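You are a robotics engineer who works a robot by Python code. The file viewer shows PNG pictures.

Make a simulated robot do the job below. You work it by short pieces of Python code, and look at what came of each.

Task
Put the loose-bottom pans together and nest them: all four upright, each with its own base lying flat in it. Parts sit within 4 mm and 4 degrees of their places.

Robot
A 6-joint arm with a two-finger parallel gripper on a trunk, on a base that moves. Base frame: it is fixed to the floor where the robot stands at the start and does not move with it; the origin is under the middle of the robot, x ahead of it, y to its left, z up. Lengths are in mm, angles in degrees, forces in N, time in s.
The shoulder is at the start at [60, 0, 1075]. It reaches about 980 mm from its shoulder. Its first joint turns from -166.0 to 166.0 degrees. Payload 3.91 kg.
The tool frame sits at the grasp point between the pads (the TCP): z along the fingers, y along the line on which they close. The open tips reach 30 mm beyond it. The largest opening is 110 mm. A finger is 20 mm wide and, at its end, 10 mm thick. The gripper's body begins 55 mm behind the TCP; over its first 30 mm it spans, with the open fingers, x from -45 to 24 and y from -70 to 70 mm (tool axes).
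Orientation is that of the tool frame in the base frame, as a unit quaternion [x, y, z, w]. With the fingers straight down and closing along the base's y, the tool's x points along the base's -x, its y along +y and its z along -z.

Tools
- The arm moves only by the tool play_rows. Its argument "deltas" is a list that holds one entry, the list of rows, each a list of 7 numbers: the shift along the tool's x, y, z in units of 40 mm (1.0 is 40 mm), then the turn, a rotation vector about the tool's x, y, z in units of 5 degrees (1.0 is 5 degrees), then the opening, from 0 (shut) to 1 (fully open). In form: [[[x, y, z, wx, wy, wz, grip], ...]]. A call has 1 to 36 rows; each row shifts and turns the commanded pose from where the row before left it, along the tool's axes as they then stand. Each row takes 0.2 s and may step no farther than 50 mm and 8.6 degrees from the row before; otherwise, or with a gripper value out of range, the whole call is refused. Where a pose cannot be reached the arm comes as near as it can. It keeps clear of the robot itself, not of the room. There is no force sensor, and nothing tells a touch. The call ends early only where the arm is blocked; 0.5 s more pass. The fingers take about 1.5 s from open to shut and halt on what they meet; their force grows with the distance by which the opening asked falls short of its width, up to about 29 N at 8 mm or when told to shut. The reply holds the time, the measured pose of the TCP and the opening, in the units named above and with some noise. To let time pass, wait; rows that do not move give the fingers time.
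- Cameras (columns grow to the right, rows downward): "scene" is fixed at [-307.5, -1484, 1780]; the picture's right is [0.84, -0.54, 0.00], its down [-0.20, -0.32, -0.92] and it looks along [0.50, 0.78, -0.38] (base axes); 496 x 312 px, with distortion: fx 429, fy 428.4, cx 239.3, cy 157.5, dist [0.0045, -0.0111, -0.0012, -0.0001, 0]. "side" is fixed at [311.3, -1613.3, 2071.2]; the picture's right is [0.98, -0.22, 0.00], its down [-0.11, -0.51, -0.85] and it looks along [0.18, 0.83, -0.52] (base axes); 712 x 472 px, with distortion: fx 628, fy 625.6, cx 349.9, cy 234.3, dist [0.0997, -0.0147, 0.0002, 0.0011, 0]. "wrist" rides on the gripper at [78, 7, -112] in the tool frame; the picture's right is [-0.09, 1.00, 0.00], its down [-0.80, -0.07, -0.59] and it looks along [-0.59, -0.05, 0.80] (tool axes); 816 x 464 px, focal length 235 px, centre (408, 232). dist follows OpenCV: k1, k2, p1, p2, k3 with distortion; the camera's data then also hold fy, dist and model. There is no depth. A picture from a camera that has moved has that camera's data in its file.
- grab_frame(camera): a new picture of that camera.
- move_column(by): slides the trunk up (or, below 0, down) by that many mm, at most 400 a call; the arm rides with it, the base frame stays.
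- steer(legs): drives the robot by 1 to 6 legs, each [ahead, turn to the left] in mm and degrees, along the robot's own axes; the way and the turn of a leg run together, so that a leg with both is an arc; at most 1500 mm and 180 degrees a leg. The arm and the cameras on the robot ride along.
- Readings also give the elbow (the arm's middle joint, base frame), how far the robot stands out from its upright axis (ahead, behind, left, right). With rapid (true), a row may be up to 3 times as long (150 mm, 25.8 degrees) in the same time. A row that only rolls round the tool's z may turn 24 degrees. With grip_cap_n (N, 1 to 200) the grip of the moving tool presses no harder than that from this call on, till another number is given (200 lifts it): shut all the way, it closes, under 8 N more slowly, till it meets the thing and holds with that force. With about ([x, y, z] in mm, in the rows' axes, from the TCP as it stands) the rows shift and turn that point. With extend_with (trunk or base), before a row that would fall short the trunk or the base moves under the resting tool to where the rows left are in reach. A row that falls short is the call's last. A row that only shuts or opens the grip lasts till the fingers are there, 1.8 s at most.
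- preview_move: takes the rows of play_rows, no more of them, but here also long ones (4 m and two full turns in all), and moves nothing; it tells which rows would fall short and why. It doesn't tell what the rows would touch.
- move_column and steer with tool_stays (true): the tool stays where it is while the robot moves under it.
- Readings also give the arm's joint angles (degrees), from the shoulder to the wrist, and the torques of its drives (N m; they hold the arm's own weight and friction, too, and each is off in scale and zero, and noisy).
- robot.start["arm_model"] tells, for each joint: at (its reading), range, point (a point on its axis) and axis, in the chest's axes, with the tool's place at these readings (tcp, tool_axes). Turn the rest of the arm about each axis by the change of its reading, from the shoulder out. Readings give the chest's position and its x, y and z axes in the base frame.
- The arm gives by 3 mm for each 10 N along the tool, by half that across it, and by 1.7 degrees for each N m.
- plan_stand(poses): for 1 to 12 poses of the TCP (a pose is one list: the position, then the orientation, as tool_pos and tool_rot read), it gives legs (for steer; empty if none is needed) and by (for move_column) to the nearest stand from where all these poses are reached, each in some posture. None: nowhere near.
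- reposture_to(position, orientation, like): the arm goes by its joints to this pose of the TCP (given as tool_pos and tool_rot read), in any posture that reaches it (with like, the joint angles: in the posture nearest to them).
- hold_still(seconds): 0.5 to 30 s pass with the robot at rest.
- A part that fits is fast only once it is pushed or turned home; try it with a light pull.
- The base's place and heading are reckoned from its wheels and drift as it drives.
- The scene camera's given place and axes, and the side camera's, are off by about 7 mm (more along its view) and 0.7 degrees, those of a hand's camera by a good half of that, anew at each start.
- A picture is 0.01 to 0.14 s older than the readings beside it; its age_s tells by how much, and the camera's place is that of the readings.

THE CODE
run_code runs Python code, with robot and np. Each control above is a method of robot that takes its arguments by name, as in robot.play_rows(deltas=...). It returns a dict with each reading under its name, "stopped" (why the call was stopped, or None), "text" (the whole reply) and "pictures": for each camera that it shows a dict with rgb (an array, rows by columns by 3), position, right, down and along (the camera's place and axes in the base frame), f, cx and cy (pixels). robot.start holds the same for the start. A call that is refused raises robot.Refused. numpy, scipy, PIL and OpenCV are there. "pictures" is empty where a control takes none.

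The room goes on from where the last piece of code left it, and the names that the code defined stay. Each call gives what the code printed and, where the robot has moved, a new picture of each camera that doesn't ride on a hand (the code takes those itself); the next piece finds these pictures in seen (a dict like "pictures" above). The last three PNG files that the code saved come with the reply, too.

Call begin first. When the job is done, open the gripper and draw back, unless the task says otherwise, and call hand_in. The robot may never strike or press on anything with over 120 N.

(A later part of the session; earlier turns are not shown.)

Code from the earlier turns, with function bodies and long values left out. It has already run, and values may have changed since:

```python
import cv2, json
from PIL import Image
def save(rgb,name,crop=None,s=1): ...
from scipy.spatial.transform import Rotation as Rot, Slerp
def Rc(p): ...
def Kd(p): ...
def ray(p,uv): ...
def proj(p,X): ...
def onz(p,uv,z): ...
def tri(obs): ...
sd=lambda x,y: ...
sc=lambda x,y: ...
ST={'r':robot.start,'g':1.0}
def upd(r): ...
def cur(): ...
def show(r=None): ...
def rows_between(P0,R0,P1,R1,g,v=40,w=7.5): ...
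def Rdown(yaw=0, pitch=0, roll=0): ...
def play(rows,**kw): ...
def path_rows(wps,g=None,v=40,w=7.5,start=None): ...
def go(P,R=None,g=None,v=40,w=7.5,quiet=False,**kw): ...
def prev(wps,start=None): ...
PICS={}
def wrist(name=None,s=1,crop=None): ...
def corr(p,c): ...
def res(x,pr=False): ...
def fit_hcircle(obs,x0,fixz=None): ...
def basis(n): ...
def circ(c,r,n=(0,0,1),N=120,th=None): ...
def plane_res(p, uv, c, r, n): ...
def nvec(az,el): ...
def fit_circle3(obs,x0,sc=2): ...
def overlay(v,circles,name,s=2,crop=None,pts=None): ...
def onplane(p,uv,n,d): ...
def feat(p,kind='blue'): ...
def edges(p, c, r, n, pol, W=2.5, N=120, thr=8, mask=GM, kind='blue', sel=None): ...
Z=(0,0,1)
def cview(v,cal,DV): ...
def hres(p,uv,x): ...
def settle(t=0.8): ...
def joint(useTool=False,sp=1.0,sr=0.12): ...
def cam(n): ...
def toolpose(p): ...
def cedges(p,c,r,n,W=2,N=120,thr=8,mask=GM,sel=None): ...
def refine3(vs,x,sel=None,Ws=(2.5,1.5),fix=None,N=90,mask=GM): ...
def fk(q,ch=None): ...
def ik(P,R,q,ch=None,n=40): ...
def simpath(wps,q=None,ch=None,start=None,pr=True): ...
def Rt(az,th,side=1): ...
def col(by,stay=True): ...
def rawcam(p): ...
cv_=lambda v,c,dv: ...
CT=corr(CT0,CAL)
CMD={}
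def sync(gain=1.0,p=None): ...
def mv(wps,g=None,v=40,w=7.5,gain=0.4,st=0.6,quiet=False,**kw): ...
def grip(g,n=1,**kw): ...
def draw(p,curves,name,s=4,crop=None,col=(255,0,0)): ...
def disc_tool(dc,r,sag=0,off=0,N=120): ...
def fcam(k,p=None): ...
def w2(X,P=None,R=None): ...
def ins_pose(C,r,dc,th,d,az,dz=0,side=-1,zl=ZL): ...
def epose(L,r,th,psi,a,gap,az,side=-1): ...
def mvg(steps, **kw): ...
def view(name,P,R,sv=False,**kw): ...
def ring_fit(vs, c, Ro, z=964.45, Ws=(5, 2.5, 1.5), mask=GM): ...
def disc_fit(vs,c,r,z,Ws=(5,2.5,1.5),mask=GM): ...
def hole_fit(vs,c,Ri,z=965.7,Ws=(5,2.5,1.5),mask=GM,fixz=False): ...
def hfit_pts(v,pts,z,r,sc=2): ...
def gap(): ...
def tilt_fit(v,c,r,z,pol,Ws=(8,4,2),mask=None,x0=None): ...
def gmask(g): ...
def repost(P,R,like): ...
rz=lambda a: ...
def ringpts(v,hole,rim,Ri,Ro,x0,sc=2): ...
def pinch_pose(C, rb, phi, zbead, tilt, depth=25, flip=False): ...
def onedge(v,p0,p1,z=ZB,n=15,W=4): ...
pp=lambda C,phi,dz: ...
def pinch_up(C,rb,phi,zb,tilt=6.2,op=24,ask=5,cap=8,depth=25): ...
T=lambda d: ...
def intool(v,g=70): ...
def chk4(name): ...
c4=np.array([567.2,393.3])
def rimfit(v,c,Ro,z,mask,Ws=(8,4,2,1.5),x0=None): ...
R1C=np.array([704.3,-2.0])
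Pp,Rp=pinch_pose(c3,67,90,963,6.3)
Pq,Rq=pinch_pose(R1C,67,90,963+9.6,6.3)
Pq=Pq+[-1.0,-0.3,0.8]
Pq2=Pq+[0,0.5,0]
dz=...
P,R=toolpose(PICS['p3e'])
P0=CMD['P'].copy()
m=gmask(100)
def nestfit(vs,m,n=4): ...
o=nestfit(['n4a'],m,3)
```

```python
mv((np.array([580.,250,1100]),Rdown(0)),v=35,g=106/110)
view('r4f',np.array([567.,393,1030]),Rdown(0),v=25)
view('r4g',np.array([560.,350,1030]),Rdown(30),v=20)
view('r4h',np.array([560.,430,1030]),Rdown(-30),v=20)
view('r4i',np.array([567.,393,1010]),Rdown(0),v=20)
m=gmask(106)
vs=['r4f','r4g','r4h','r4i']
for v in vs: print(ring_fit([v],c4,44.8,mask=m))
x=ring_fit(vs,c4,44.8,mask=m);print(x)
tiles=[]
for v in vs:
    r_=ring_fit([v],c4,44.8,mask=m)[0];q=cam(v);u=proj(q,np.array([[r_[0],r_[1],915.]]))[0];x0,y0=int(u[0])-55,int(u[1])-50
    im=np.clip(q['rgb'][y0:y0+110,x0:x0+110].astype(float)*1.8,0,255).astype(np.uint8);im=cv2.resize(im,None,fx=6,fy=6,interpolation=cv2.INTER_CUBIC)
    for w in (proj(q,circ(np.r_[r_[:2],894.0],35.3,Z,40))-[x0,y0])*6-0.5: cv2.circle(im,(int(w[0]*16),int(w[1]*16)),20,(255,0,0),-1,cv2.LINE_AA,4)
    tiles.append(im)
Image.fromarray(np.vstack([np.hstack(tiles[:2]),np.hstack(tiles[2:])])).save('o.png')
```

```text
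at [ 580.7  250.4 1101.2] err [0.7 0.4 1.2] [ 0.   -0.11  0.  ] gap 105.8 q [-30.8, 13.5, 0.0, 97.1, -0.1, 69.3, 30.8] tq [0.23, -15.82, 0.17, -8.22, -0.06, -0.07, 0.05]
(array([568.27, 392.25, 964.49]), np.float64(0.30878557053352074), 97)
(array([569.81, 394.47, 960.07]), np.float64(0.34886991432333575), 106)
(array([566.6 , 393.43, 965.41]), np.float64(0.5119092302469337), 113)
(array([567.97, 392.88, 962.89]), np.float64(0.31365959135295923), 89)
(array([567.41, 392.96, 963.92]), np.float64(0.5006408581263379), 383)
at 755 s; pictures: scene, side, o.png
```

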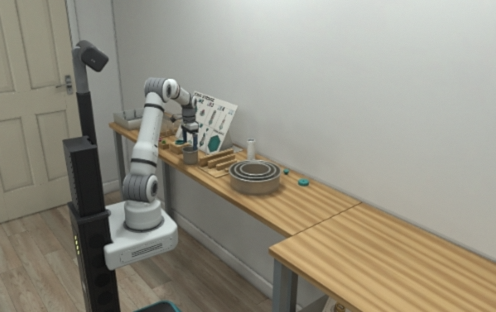

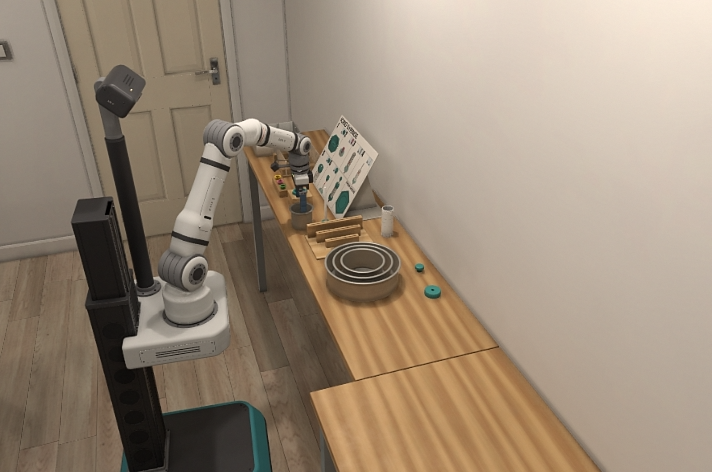

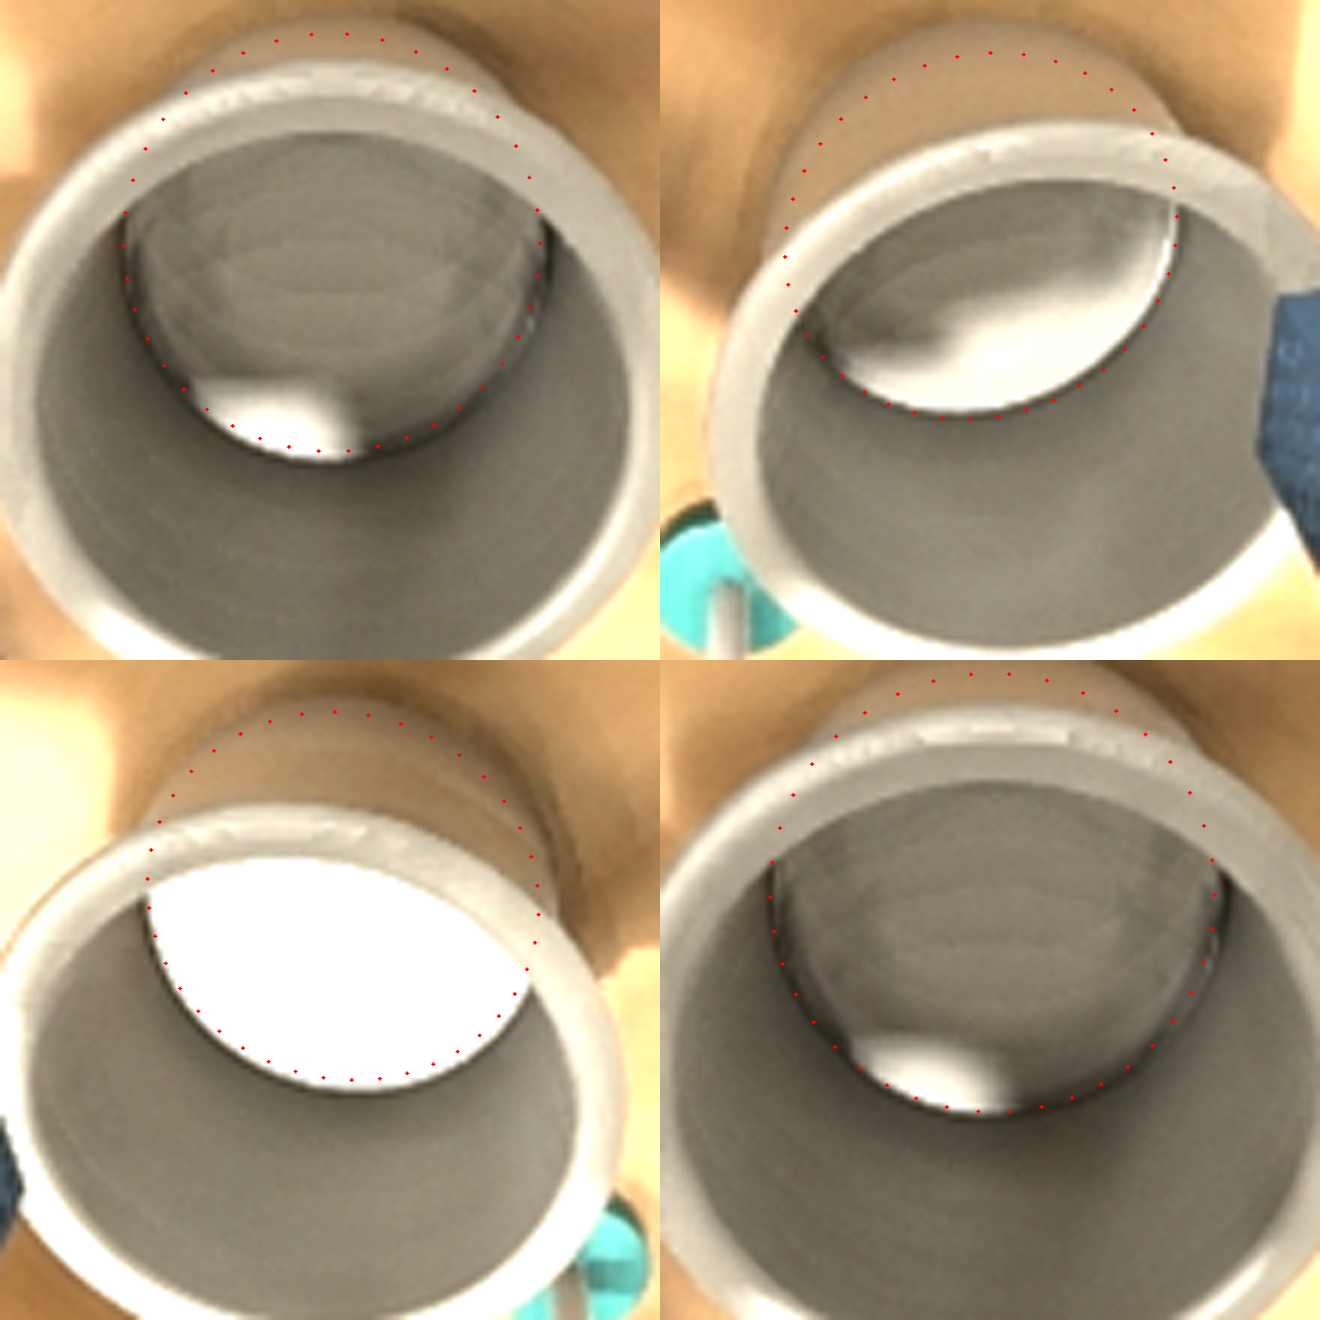

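```python
c4=np.array([567.3,393.1]);Rv=Rdown(0)
mv((np.r_[c4,997],Rv),v=8)
mv((np.r_[c4,975],Rv),v=6)
grip(96/110,n=3,grip_cap_n=7)
grip(86/110,n=6)
wrist('p4a');P,R=toolpose(PICS['p4a']);print(P,np.degrees(Rot.from_matrix(R@Rv.T).as_rotvec()))
assert 86.8<gap()<92
mv((np.r_[c4,987],Rv),v=4,gain=0)
wrist('p4b')
a=PICS['p4a']['rgb'].astype(float).mean(2);b=PICS['p4b']['rgb'].astype(float).mean(2)
save(np.dstack([a,b,b]).astype(np.uint8),'o.png',(260,80,560,330),4);print(gap())
for v in('p4a','p4b'):
    P,R=toolpose(PICS[v]);x=ring_fit([v],P[:2],44.8,z=P[2]-10.5,mask=gmask(89));h=hole_fit([v],P[:2],38.1,z=P[2]-9.5,mask=gmask(89));print(x,x[0]-P,h[0]-P)
```

```text
at [567.7 392.5 996.2] err [ 0.4 -0.6 -0.8] [0.   0.23 0.  ] gap 105.8 q [-43.9, 28.9, 0.0, 90.7, 0.1, 60.5, 43.9] tq [0.15, -20.82, 0.01, -7.86, -0.08, -0.07, 0.05]
at [567.7 391.6 977.1] err [ 0.4 -1.5  2.1] [0.   0.23 0.  ] gap 105.8 q [-43.9, 30.3, 0.0, 92.1, 0.1, 57.8, 43.8] tq [0.22, -21.07, 0.05, -7.74, -0.05, -0.05, 0.06]
gap 96.3 pos [567.1 393.  976.6] None
gap 91.1 pos [567.4 393.  975.8] None
[568.17 393.09 976.41] [-0.03  0.22  0.02]
at [567.1 394.1 985.8] err [-0.2  1.  -1.2] [0.   0.23 0.  ] gap 91.1 q [-44.0, 29.7, 0.0, 91.3, 0.1, 59.3, 43.9] tq [0.33, -21.3, 0.09, -8.2, -0.04, -0.06, 0.06]
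91.1
(array([568.52, 391.54, 963.72]), np.float64(0.44750444939336476), 75) [  0.35  -1.55 -12.69] [ -1.17  -0.51 -10.36]
(array([568.49, 392.86, 973.85]), np.float64(0.3927943533330478), 75) [  0.47  -1.47 -12.68] [ -1.17  -0.49 -10.3 ]
at 764 s; pictures: scene, side, p4a.png, p4b.png, o.png
```

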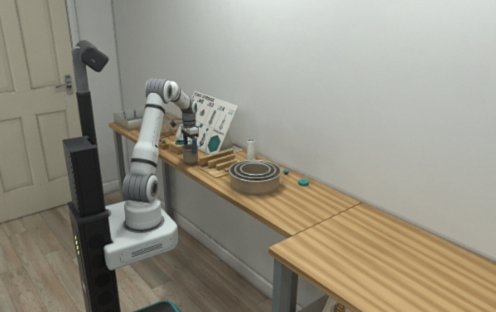

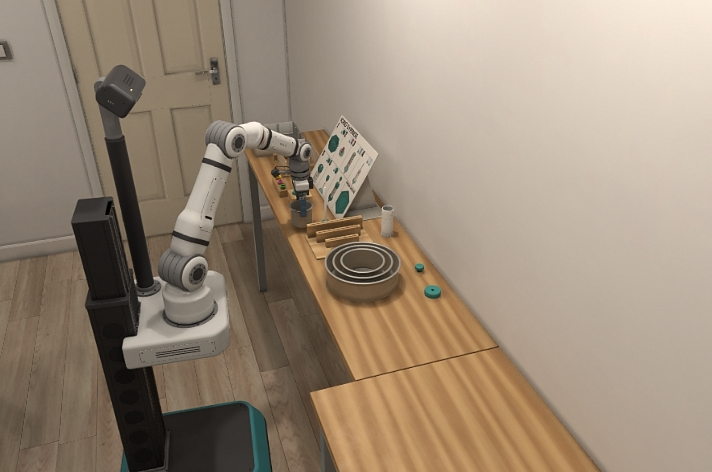

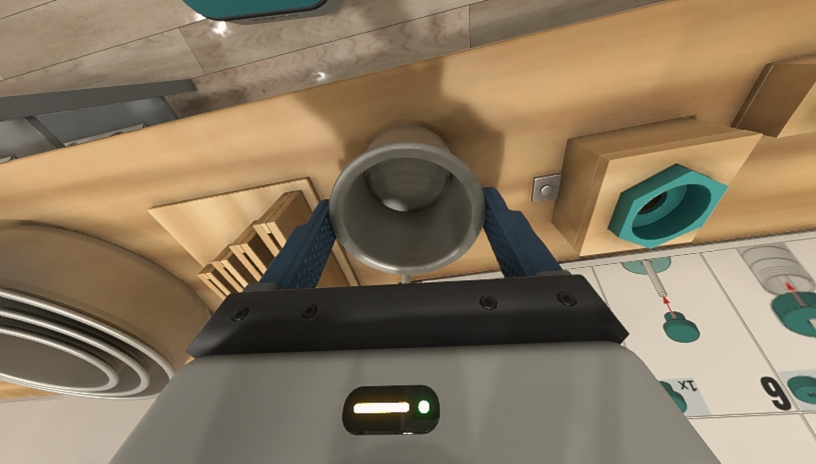

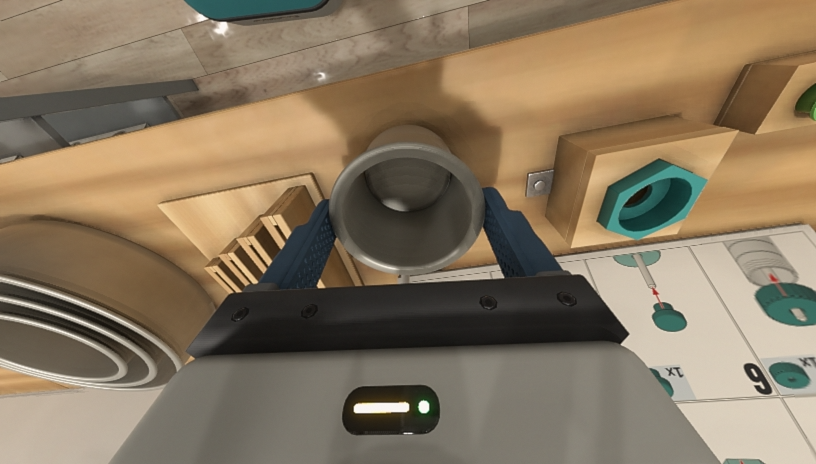

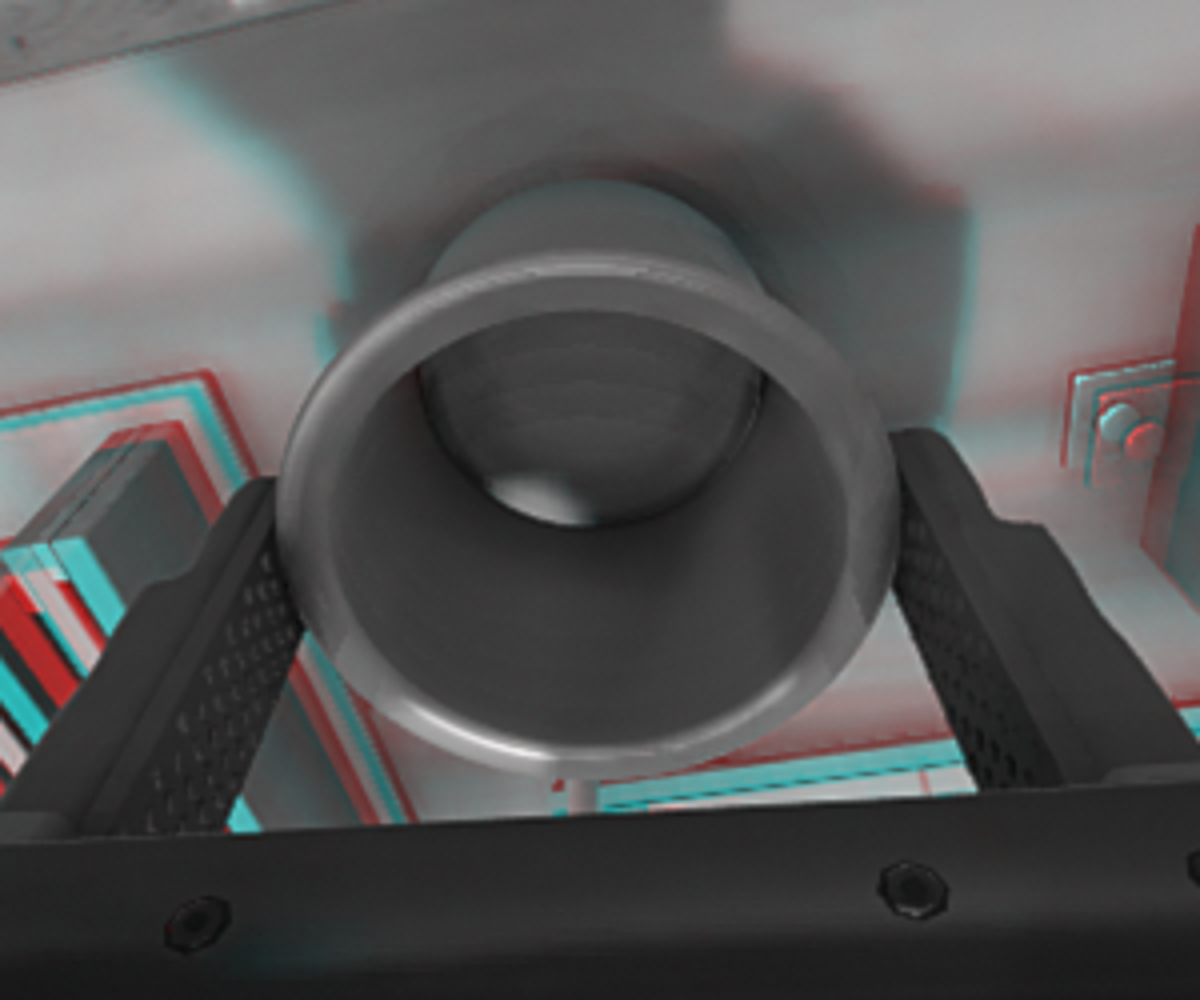

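```python
T4=np.array([704.6,-2.4,989.5])
mv((np.r_[c4,1095],Rv),v=15)
assert 87<gap()<93
mv([(np.array([570,300,1095.]),Rv),(T4+[0,0,105],Rv)],v=20)
assert 87<gap()<93
mv((T4+[0,0,45],Rv),v=10)
mv((T4+[0,0,15],Rv),v=6)
mv((T4+[0,0,5],Rv),v=3)
wrist('p4c');P,R=toolpose(PICS['p4c']);print(P-T4,np.degrees(Rot.from_matrix(R@Rv.T).as_rotvec()))
m=gmask(91)
o=nestfit(['p4c'],m,3);print(ring_fit(['p4c'],P[:2],44.8,z=P[2]-12,mask=m))
overlay('p4c',[(np.r_[P[:2],964.45+4.4*k],Ro,Z) for k,Ro in enumerate((121,95.6,70.2))]+[(P-[0,0,12],44.8,Z)],'o.png',3,(170,0,650,330))
```

```text
at [ 566.5  393.1 1095. ] err [-0.8  0.   0. ] [ 0.   -0.34  0.  ] gap 91.1 q [-44.2, 24.4, 0.0, 82.2, -0.3, 73.1, 44.2] tq [0.06, -20.14, 0.11, -8.66, -0.07, -0.09, 0.05]
at [ 703.2   -3.  1097. ] err [-1.4 -0.6  2.5] [-0.34 -0.23  0.  ] gap 91.1 q [0.1, 21.1, 0.0, 86.9, -0.3, 71.9, 0.0] tq [0.24, -18.76, -0.02, -8.68, -0.06, -0.05, 0.07]
at [ 702.9   -2.2 1035.3] err [-1.7  0.2  0.8] [ 0.11 -0.11  0.  ] gap 91.1 q [0.2, 23.6, 0.0, 93.0, 0.1, 63.1, -0.3] tq [0.15, -19.96, 0.02, -8.57, -0.08, -0.05, 0.07]
at [ 704.2   -1.1 1004.5] err [-0.4  1.3  0. ] [ 0.11 -0.23  0.  ] gap 91.1 q [0.2, 25.4, 0.0, 95.2, 0.1, 59.1, -0.3] tq [0.27, -20.4, 0.05, -8.16, -0.09, -0.07, 0.04]
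at [704.7  -1.9 992.5] err [ 0.1  0.5 -2. ] [ 0.11 -0.11  0.  ] gap 91.1 q [0.2, 26.1, 0.0, 95.9, 0.1, 57.7, -0.3] tq [0.41, -20.34, -0.02, -8.03, -0.09, -0.05, 0.05]
[0.55 0.22 3.6 ] [ 0.16 -0.18  0.04]
1 (array([703.81,  -1.42, 963.3 ]), np.float64(0.5038728696023203), 58) [0. 0. 0.]
2 (array([704.76,  -1.67, 967.83]), np.float64(0.2155902471183953), 83) [ 0.95 -0.25  4.53]
3 (array([703.91,  -2.76, 971.63]), np.float64(0.3024335345990286), 113) [ 0.1  -1.33  8.34]
(array([704.28,  -3.71, 982.36]), np.float64(0.571857213776885), 91)
at 779 s; pictures: scene, side, p4c.png, o.png
```

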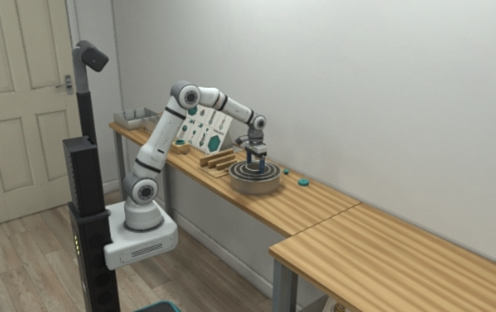

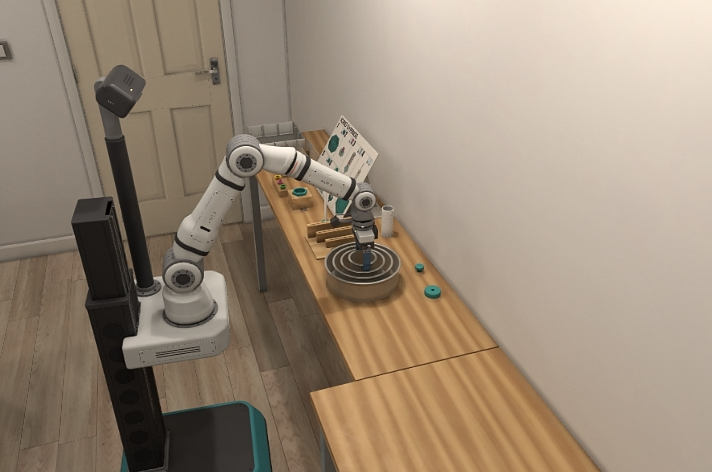

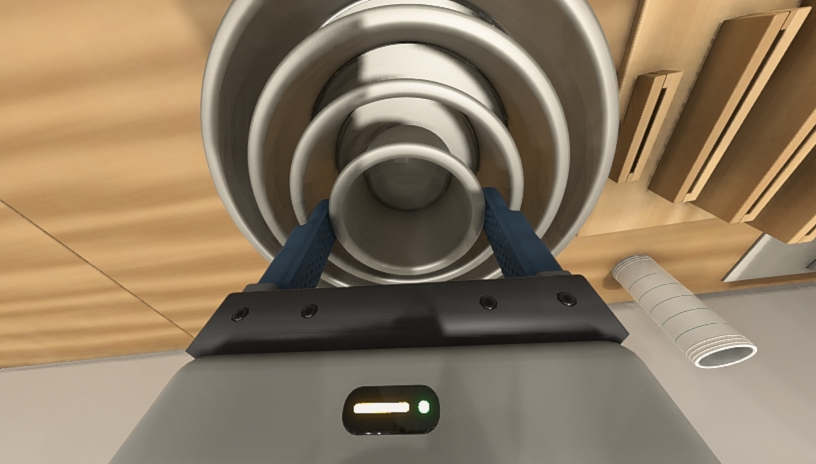

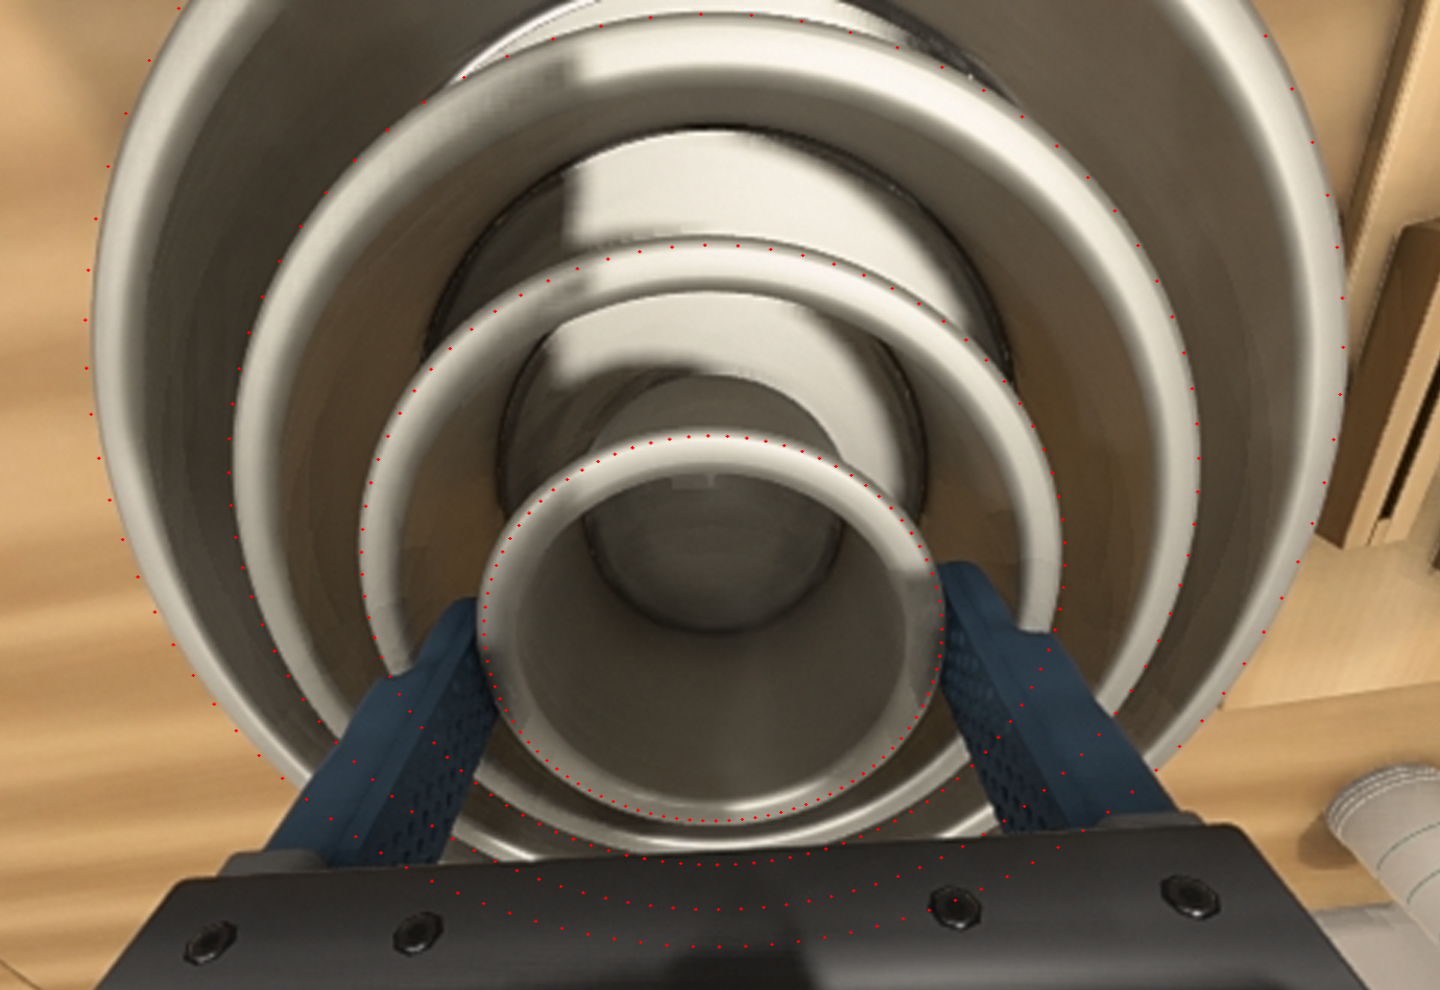

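```python
T4b=T4+[-0.5,0.1,0]
for dz in (2.5,1,0,-1,-2,-3,-4):
    mv((T4b+[0,0,dz],Rv),v=1.5,gain=0)
    tq=ST['r']['joint torques']
    if tq[1]>-19.9: break
wrist('p4d');P,R=toolpose(PICS['p4d']);print(dz,P-T4,np.degrees(Rot.from_matrix(R@Rv.T).as_rotvec()))
```

```text
at [703.6  -2.6 993.8] err [-0.5 -0.3  1.8] [0.   0.11 0.11] gap 91.1 q [0.2, 26.3, 0.0, 95.9, 0.0, 58.0, -0.3] tq [0.07, -20.36, -0.02, -8.04, -0.08, -0.05, 0.04]
at [703.3  -1.4 991.5] err [-0.8  0.9  1. ] [0.   0.11 0.11] gap 91.1 q [0.2, 26.3, 0.0, 96.1, 0.0, 57.7, -0.2] tq [0.12, -20.38, -0.04, -8.05, -0.06, -0.02, 0.05]
at [703.   -0.5 990.9] err [-1.1  1.8  1.4] [0.   0.11 0.11] gap 91.1 q [0.2, 26.4, 0.0, 96.1, 0.0, 57.6, -0.2] tq [0.27, -20.49, 0.08, -7.92, -0.09, -0.05, 0.07]
at [704.8  -1.9 990.3] err [0.7 0.4 1.8] [0.   0.11 0.11] gap 91.1 q [0.2, 26.5, 0.0, 96.1, 0.0, 57.5, -0.2] tq [0.24, -20.53, -0.12, -7.93, -0.07, -0.05, 0.05]
at [703.3  -1.8 988.9] err [-0.8  0.5  1.4] [0.   0.11 0.11] gap 91.1 q [0.2, 26.6, 0.0, 96.1, 0.0, 57.5, -0.2] tq [0.17, -20.56, -0.11, -7.98, -0.07, -0.05, 0.03]
at [704.4  -2.6 987.5] err [ 0.3 -0.3  1. ] [0.   0.11 0.11] gap 91.1 q [0.3, 26.6, 0.0, 96.3, 0.0, 57.2, -0.3] tq [0.12, -20.63, 0.05, -7.88, -0.06, -0.07, 0.07]
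at [703.7  -1.7 987.5] err [-0.4  0.6  2. ] [-0.11  0.11  0.11] gap 91.1 q [0.2, 26.6, 0.0, 96.3, -0.1, 57.1, -0.1] tq [0.42, -19.12, 0.07, -7.81, 0.05, -0.05, -0.01]
-4 [-1.27  0.7  -2.55] [-0.08  0.13  0.08]
at 787 s; pictures: scene, side, p4d.png
```

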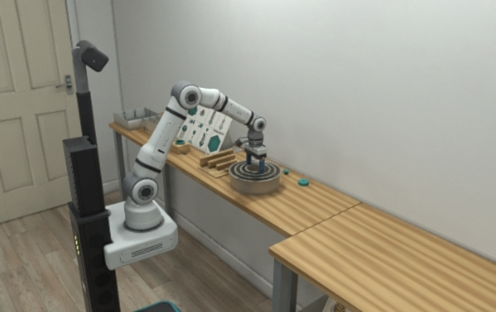

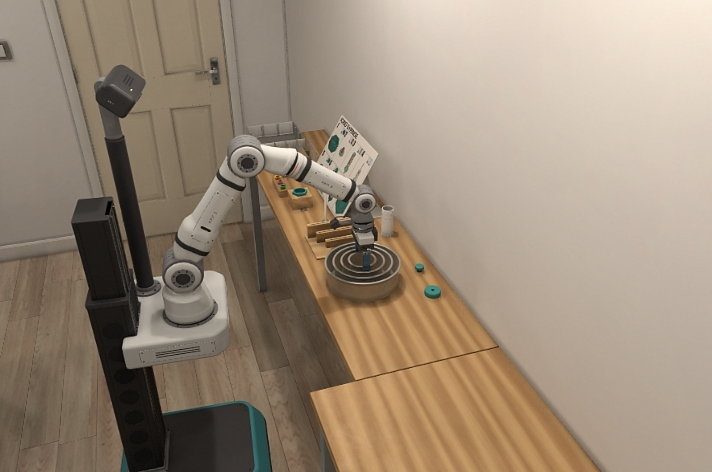

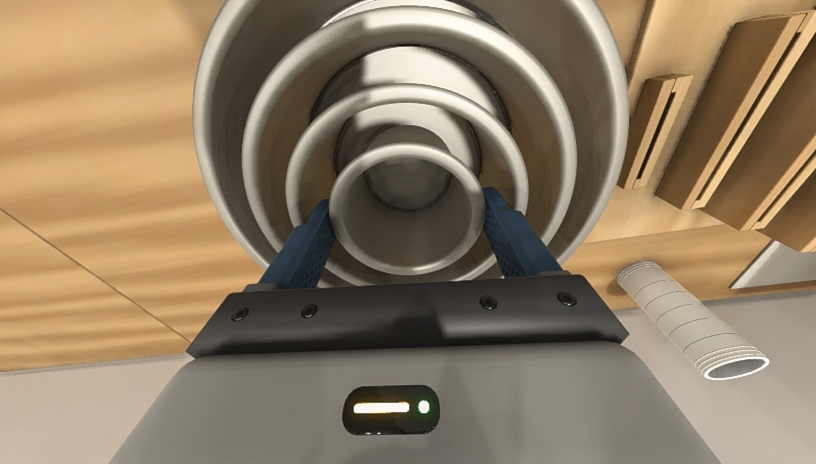

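```python
grip(98/110,n=3)
mv((T4b+[0,0,25],Rv),v=4,gain=0)
mv((T4b+[0,0,60],Rv),v=10,g=110/110)
view('f1',np.array([705.,-2,1085]),Rdown(0),v=20)
view('f2',np.array([745.,-2,1140]),Rdown(0),v=20)
view('f3',np.array([705.,-2,1100]),Rdown(70),v=20)
view('f4',np.array([705.,-2,1100]),Rdown(-70),v=20)
m=gmask(110)
for v in ('f1','f2','f3','f4'):
    print(v);o=nestfit([v],m,4)
print('all');o=nestfit(['f1','f2','f3','f4'],m,4)
save(PICS['f2']['rgb'],'w.png',(260,0,560,230),4)
save(PICS['f3']['rgb'],'w2.png',(240,0,580,270),4)
save(PICS['f4']['rgb'],'w3.png',(240,0,580,270),4)
```

```text
gap 98.1 pos [704.8  -3.  986.5] None
at [ 704.7   -1.5 1016.4] err [0.6 0.8 1.9] [-0.11  0.11  0.11] gap 98.1 q [0.1, 24.9, 0.0, 94.2, -0.1, 60.9, -0.1] tq [0.24, -19.2, -0.04, -7.77, -0.08, -0.07, 0.05]
at [ 703.1   -1.9 1050.8] err [-1.   0.4  1.3] [-0.11  0.11  0.11] gap 110.0 q [0.1, 23.2, 0.0, 91.2, -0.1, 65.7, -0.1] tq [0.2, -19.08, -0.05, -8.12, -0.07, -0.07, 0.04]
f1
1 (array([704.48,  -1.44, 964.66]), np.float64(0.31031453314424573), 126) [0. 0. 0.]
2 (array([704.7 ,  -1.89, 969.57]), np.float64(0.5006469670392716), 162) [ 0.21 -0.45  4.91]
3 (array([704.25,  -2.9 , 973.54]), np.float64(0.5980459245323722), 176) [-0.23 -1.47  8.88]
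4 (array([702.53,  -2.54, 977.44]), np.float64(0.6988543739305251), 180) [-1.96 -1.1  12.78]
f2
1 (array([704.48,  -1.98, 964.38]), np.float64(0.19612041326114982), 126) [0. 0. 0.]
2 (array([704.91,  -2.31, 969.09]), np.float64(0.39857630094770524), 144) [ 0.43 -0.34  4.71]
3 (array([704.33,  -3.24, 973.08]), np.float64(0.4049380835589018), 177) [-0.15 -1.26  8.7 ]
4 (array([702.87,  -2.82, 977.19]), np.float64(0.3979656745934943), 180) [-1.61 -0.85 12.81]
f3
1 (array([704.15,  -0.89, 963.99]), np.float64(0.3337394716848956), 124) [0. 0. 0.]
2 (array([704.5 ,  -2.28, 969.8 ]), np.float64(0.27195387718761627), 145) [ 0.36 -1.39  5.81]
3 (array([703.89,  -3.3 , 973.67]), np.float64(0.3340099388367366), 156) [-0.26 -2.41  9.68]
4 (array([702.09,  -3.53, 978.79]), np.float64(0.34469079695555765), 150) [-2.05 -2.64 14.8 ]
f4
1 (array([704.84,  -1.55, 963.55]), np.float64(0.19818025307118065), 141) [0. 0. 0.]
2 (array([704.95,  -2.16, 968.26]), np.float64(0.30530264293042775), 180) [ 0.11 -0.61  4.71]
3 (array([704.46,  -3.26, 971.99]), np.float64(0.31084995643160684), 180) [-0.37 -1.71  8.44]
4 (array([702.91,  -2.74, 976.05]), np.float64(0.29374428436800915), 173) [-1.93 -1.19 12.5 ]
all
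1 (array([704.58,  -1.66, 964.19]), np.float64(0.3537277579795831), 519) [0. 0. 0.]
2 (array([704.79,  -2.16, 969.08]), np.float64(0.4215064534757311), 637) [ 0.21 -0.5   4.9 ]
3 (array([704.3 ,  -3.12, 972.89]), np.float64(0.4625804484737064), 687) [-0.28 -1.45  8.71]
4 (array([702.74,  -2.68, 976.71]), np.float64(0.4402918455389865), 676) [-1.83 -1.02 12.52]
at 805 s; pictures: scene, side, w.png, w2.png, w3.png
```

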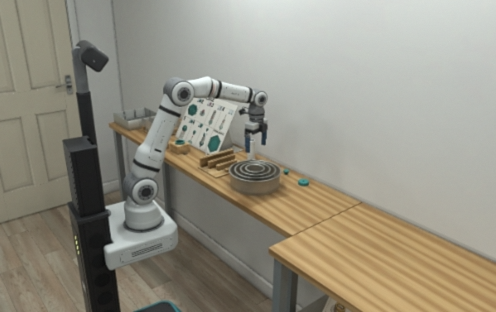

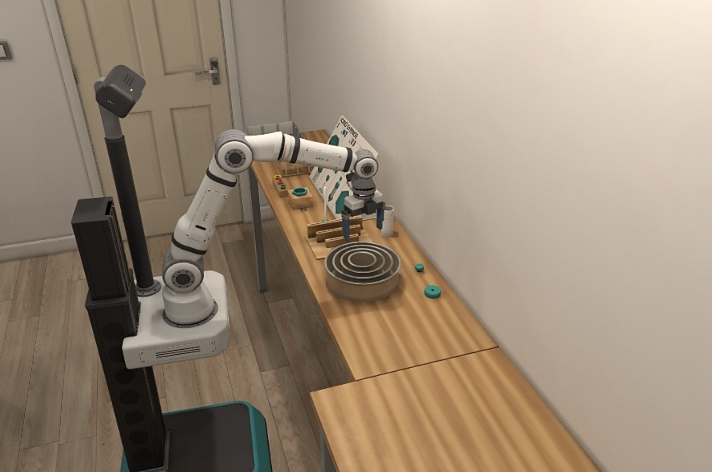

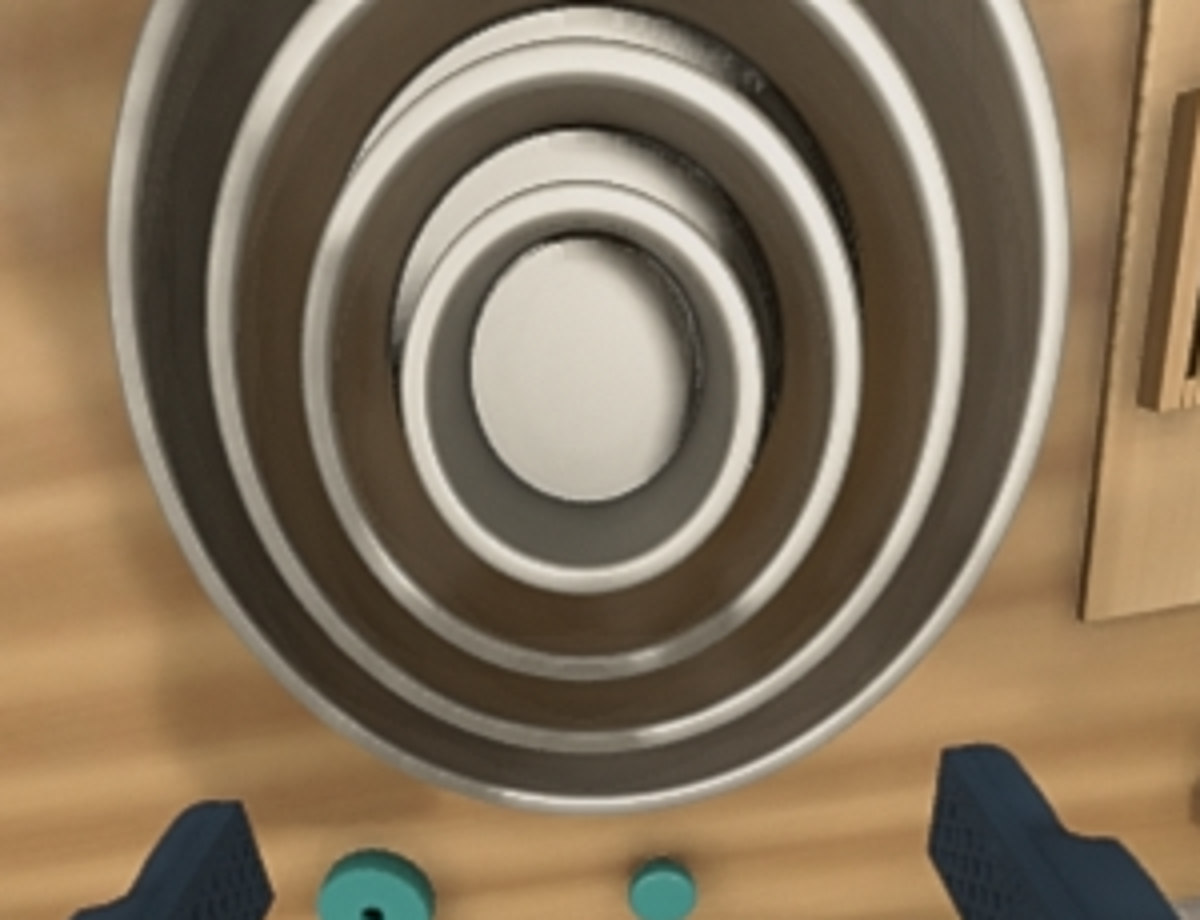

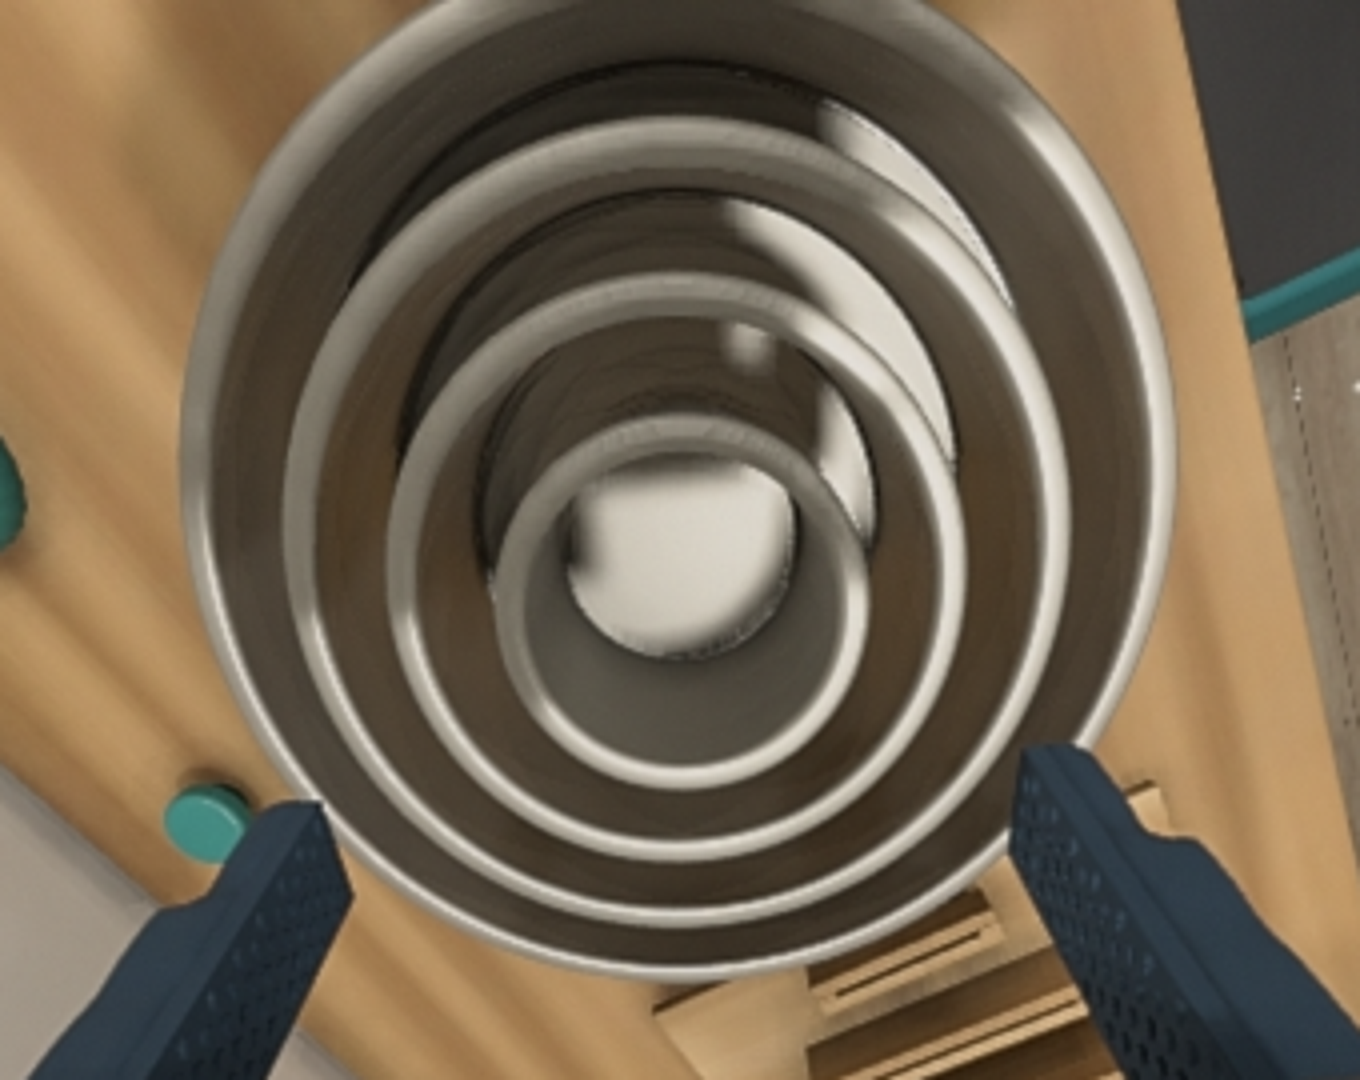

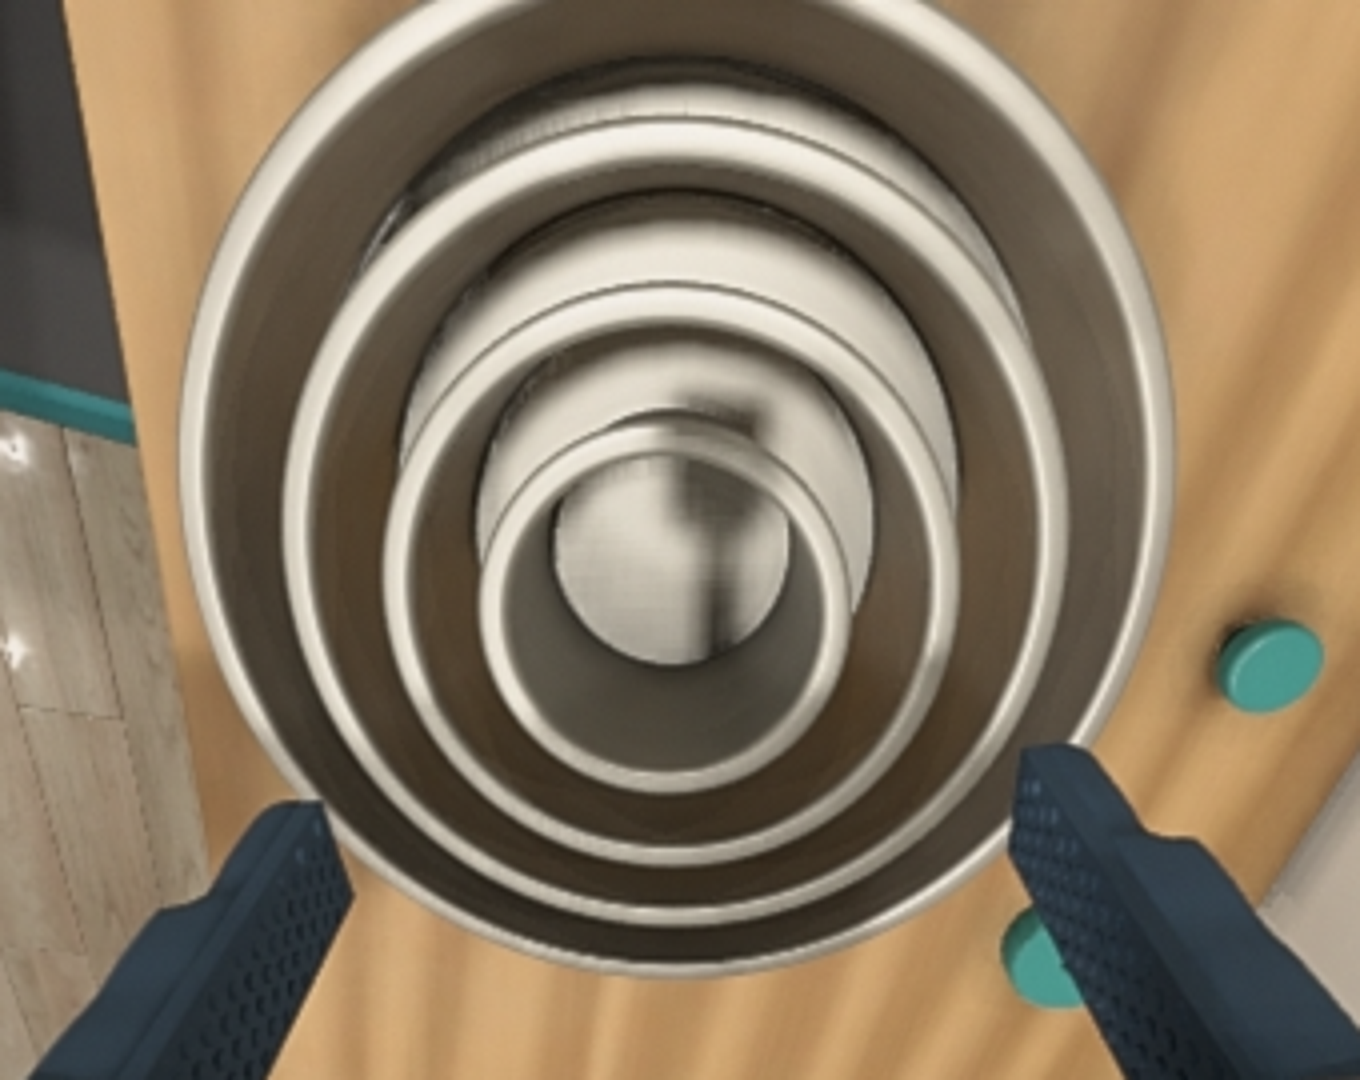

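```python
mv((np.array([705.,-2,1120]),Rdown(0)),v=20,quiet=True)
def camover(C,H,pitch):
    R=Rdown(0,pitch,0);return np.array([C[0],C[1],H])-R@CT['position'],R
for pt in (-25,25):
    P,R=camover((704.3,-2.2),1300,pt);print(pt,P,R@CT['along'])
```

```text
-25 [ 731.77  -10.   1172.01] [ 0.2  -0.06 -0.98]
25 [ 820.    -10.   1238.78] [ 0.88 -0.06 -0.47]
at 808 s; pictures: scene, side
```

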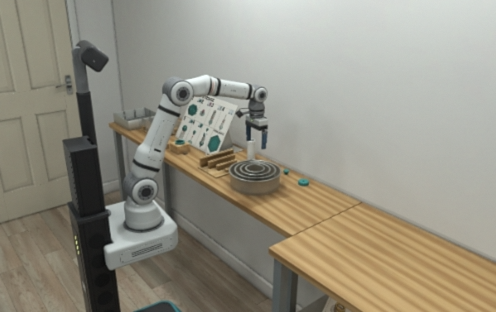

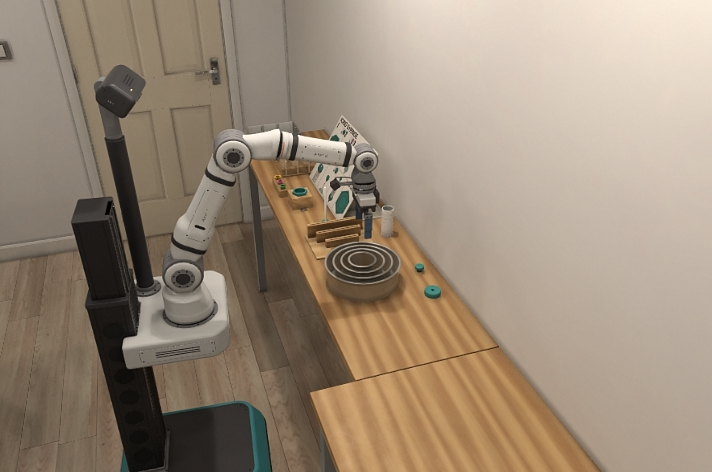

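```python
Va=camover((704.3,-2.2),1230,-18);Vb=camover((704.3,-2.2),1340,-18)
simpath([Va,Vb])
view('g1',*Va,v=20,w=4);view('g2',*Vb,v=20)
m=gmask(110)
for v in('g1','g2'):
    print(v);o=nestfit([v],m,4)
    q=cam(v);u=proj(q,np.array([[704.3,-2.2,950]]))[0];h=125 if v=='g1' else 90
    x0,y0=int(u[0])-h,max(0,int(u[1])-h)
    im=(255*(q['rgb'][y0:y0+2*h,x0:x0+2*h]/255.)**0.65).astype(np.uint8);save(im,v+'.png',None,5 if v=='g1' else 7)
```

```text
[ 747.  -10. 1106.] q [  1.  39.   0.  59.  -0. 101.  -1.] maxstep 7.1 err 0.0 min|q6| 81  elbow [ 439.   -4. 1311.]
[ 747.  -10. 1216.] q [  1.  43.   0.  34.  -0. 121.  -1.] maxstep 7.2 err 0.0 min|q6| 104 LIMIT elbow [ 459.   -5. 1290.]
g1
1 (array([704.52,  -1.71, 963.95]), np.float64(0.18288517257614106), 160) [0. 0. 0.]
2 (array([704.7 ,  -2.04, 968.62]), np.float64(0.29866334468539923), 176) [ 0.18 -0.33  4.67]
3 (array([704.2 ,  -3.01, 972.45]), np.float64(0.2020919270982687), 180) [-0.32 -1.31  8.5 ]
4 (array([702.51,  -2.64, 976.52]), np.float64(0.1278966995670384), 173) [-2.01 -0.94 12.57]
g2
1 (array([705.15,  -1.92, 963.69]), np.float64(0.10151388487095139), 178) [0. 0. 0.]
2 (array([705.29,  -2.3 , 968.61]), np.float64(0.19882287915959068), 180) [ 0.14 -0.38  4.92]
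3 (array([704.81,  -3.18, 972.66]), np.float64(0.19962742813800866), 180) [-0.34 -1.26  8.97]
4 (array([703.21,  -2.78, 975.57]), np.float64(0.16256977926914107), 180) [-1.95 -0.86 11.88]
at 813 s; pictures: scene, side, g1.png, g2.png
```

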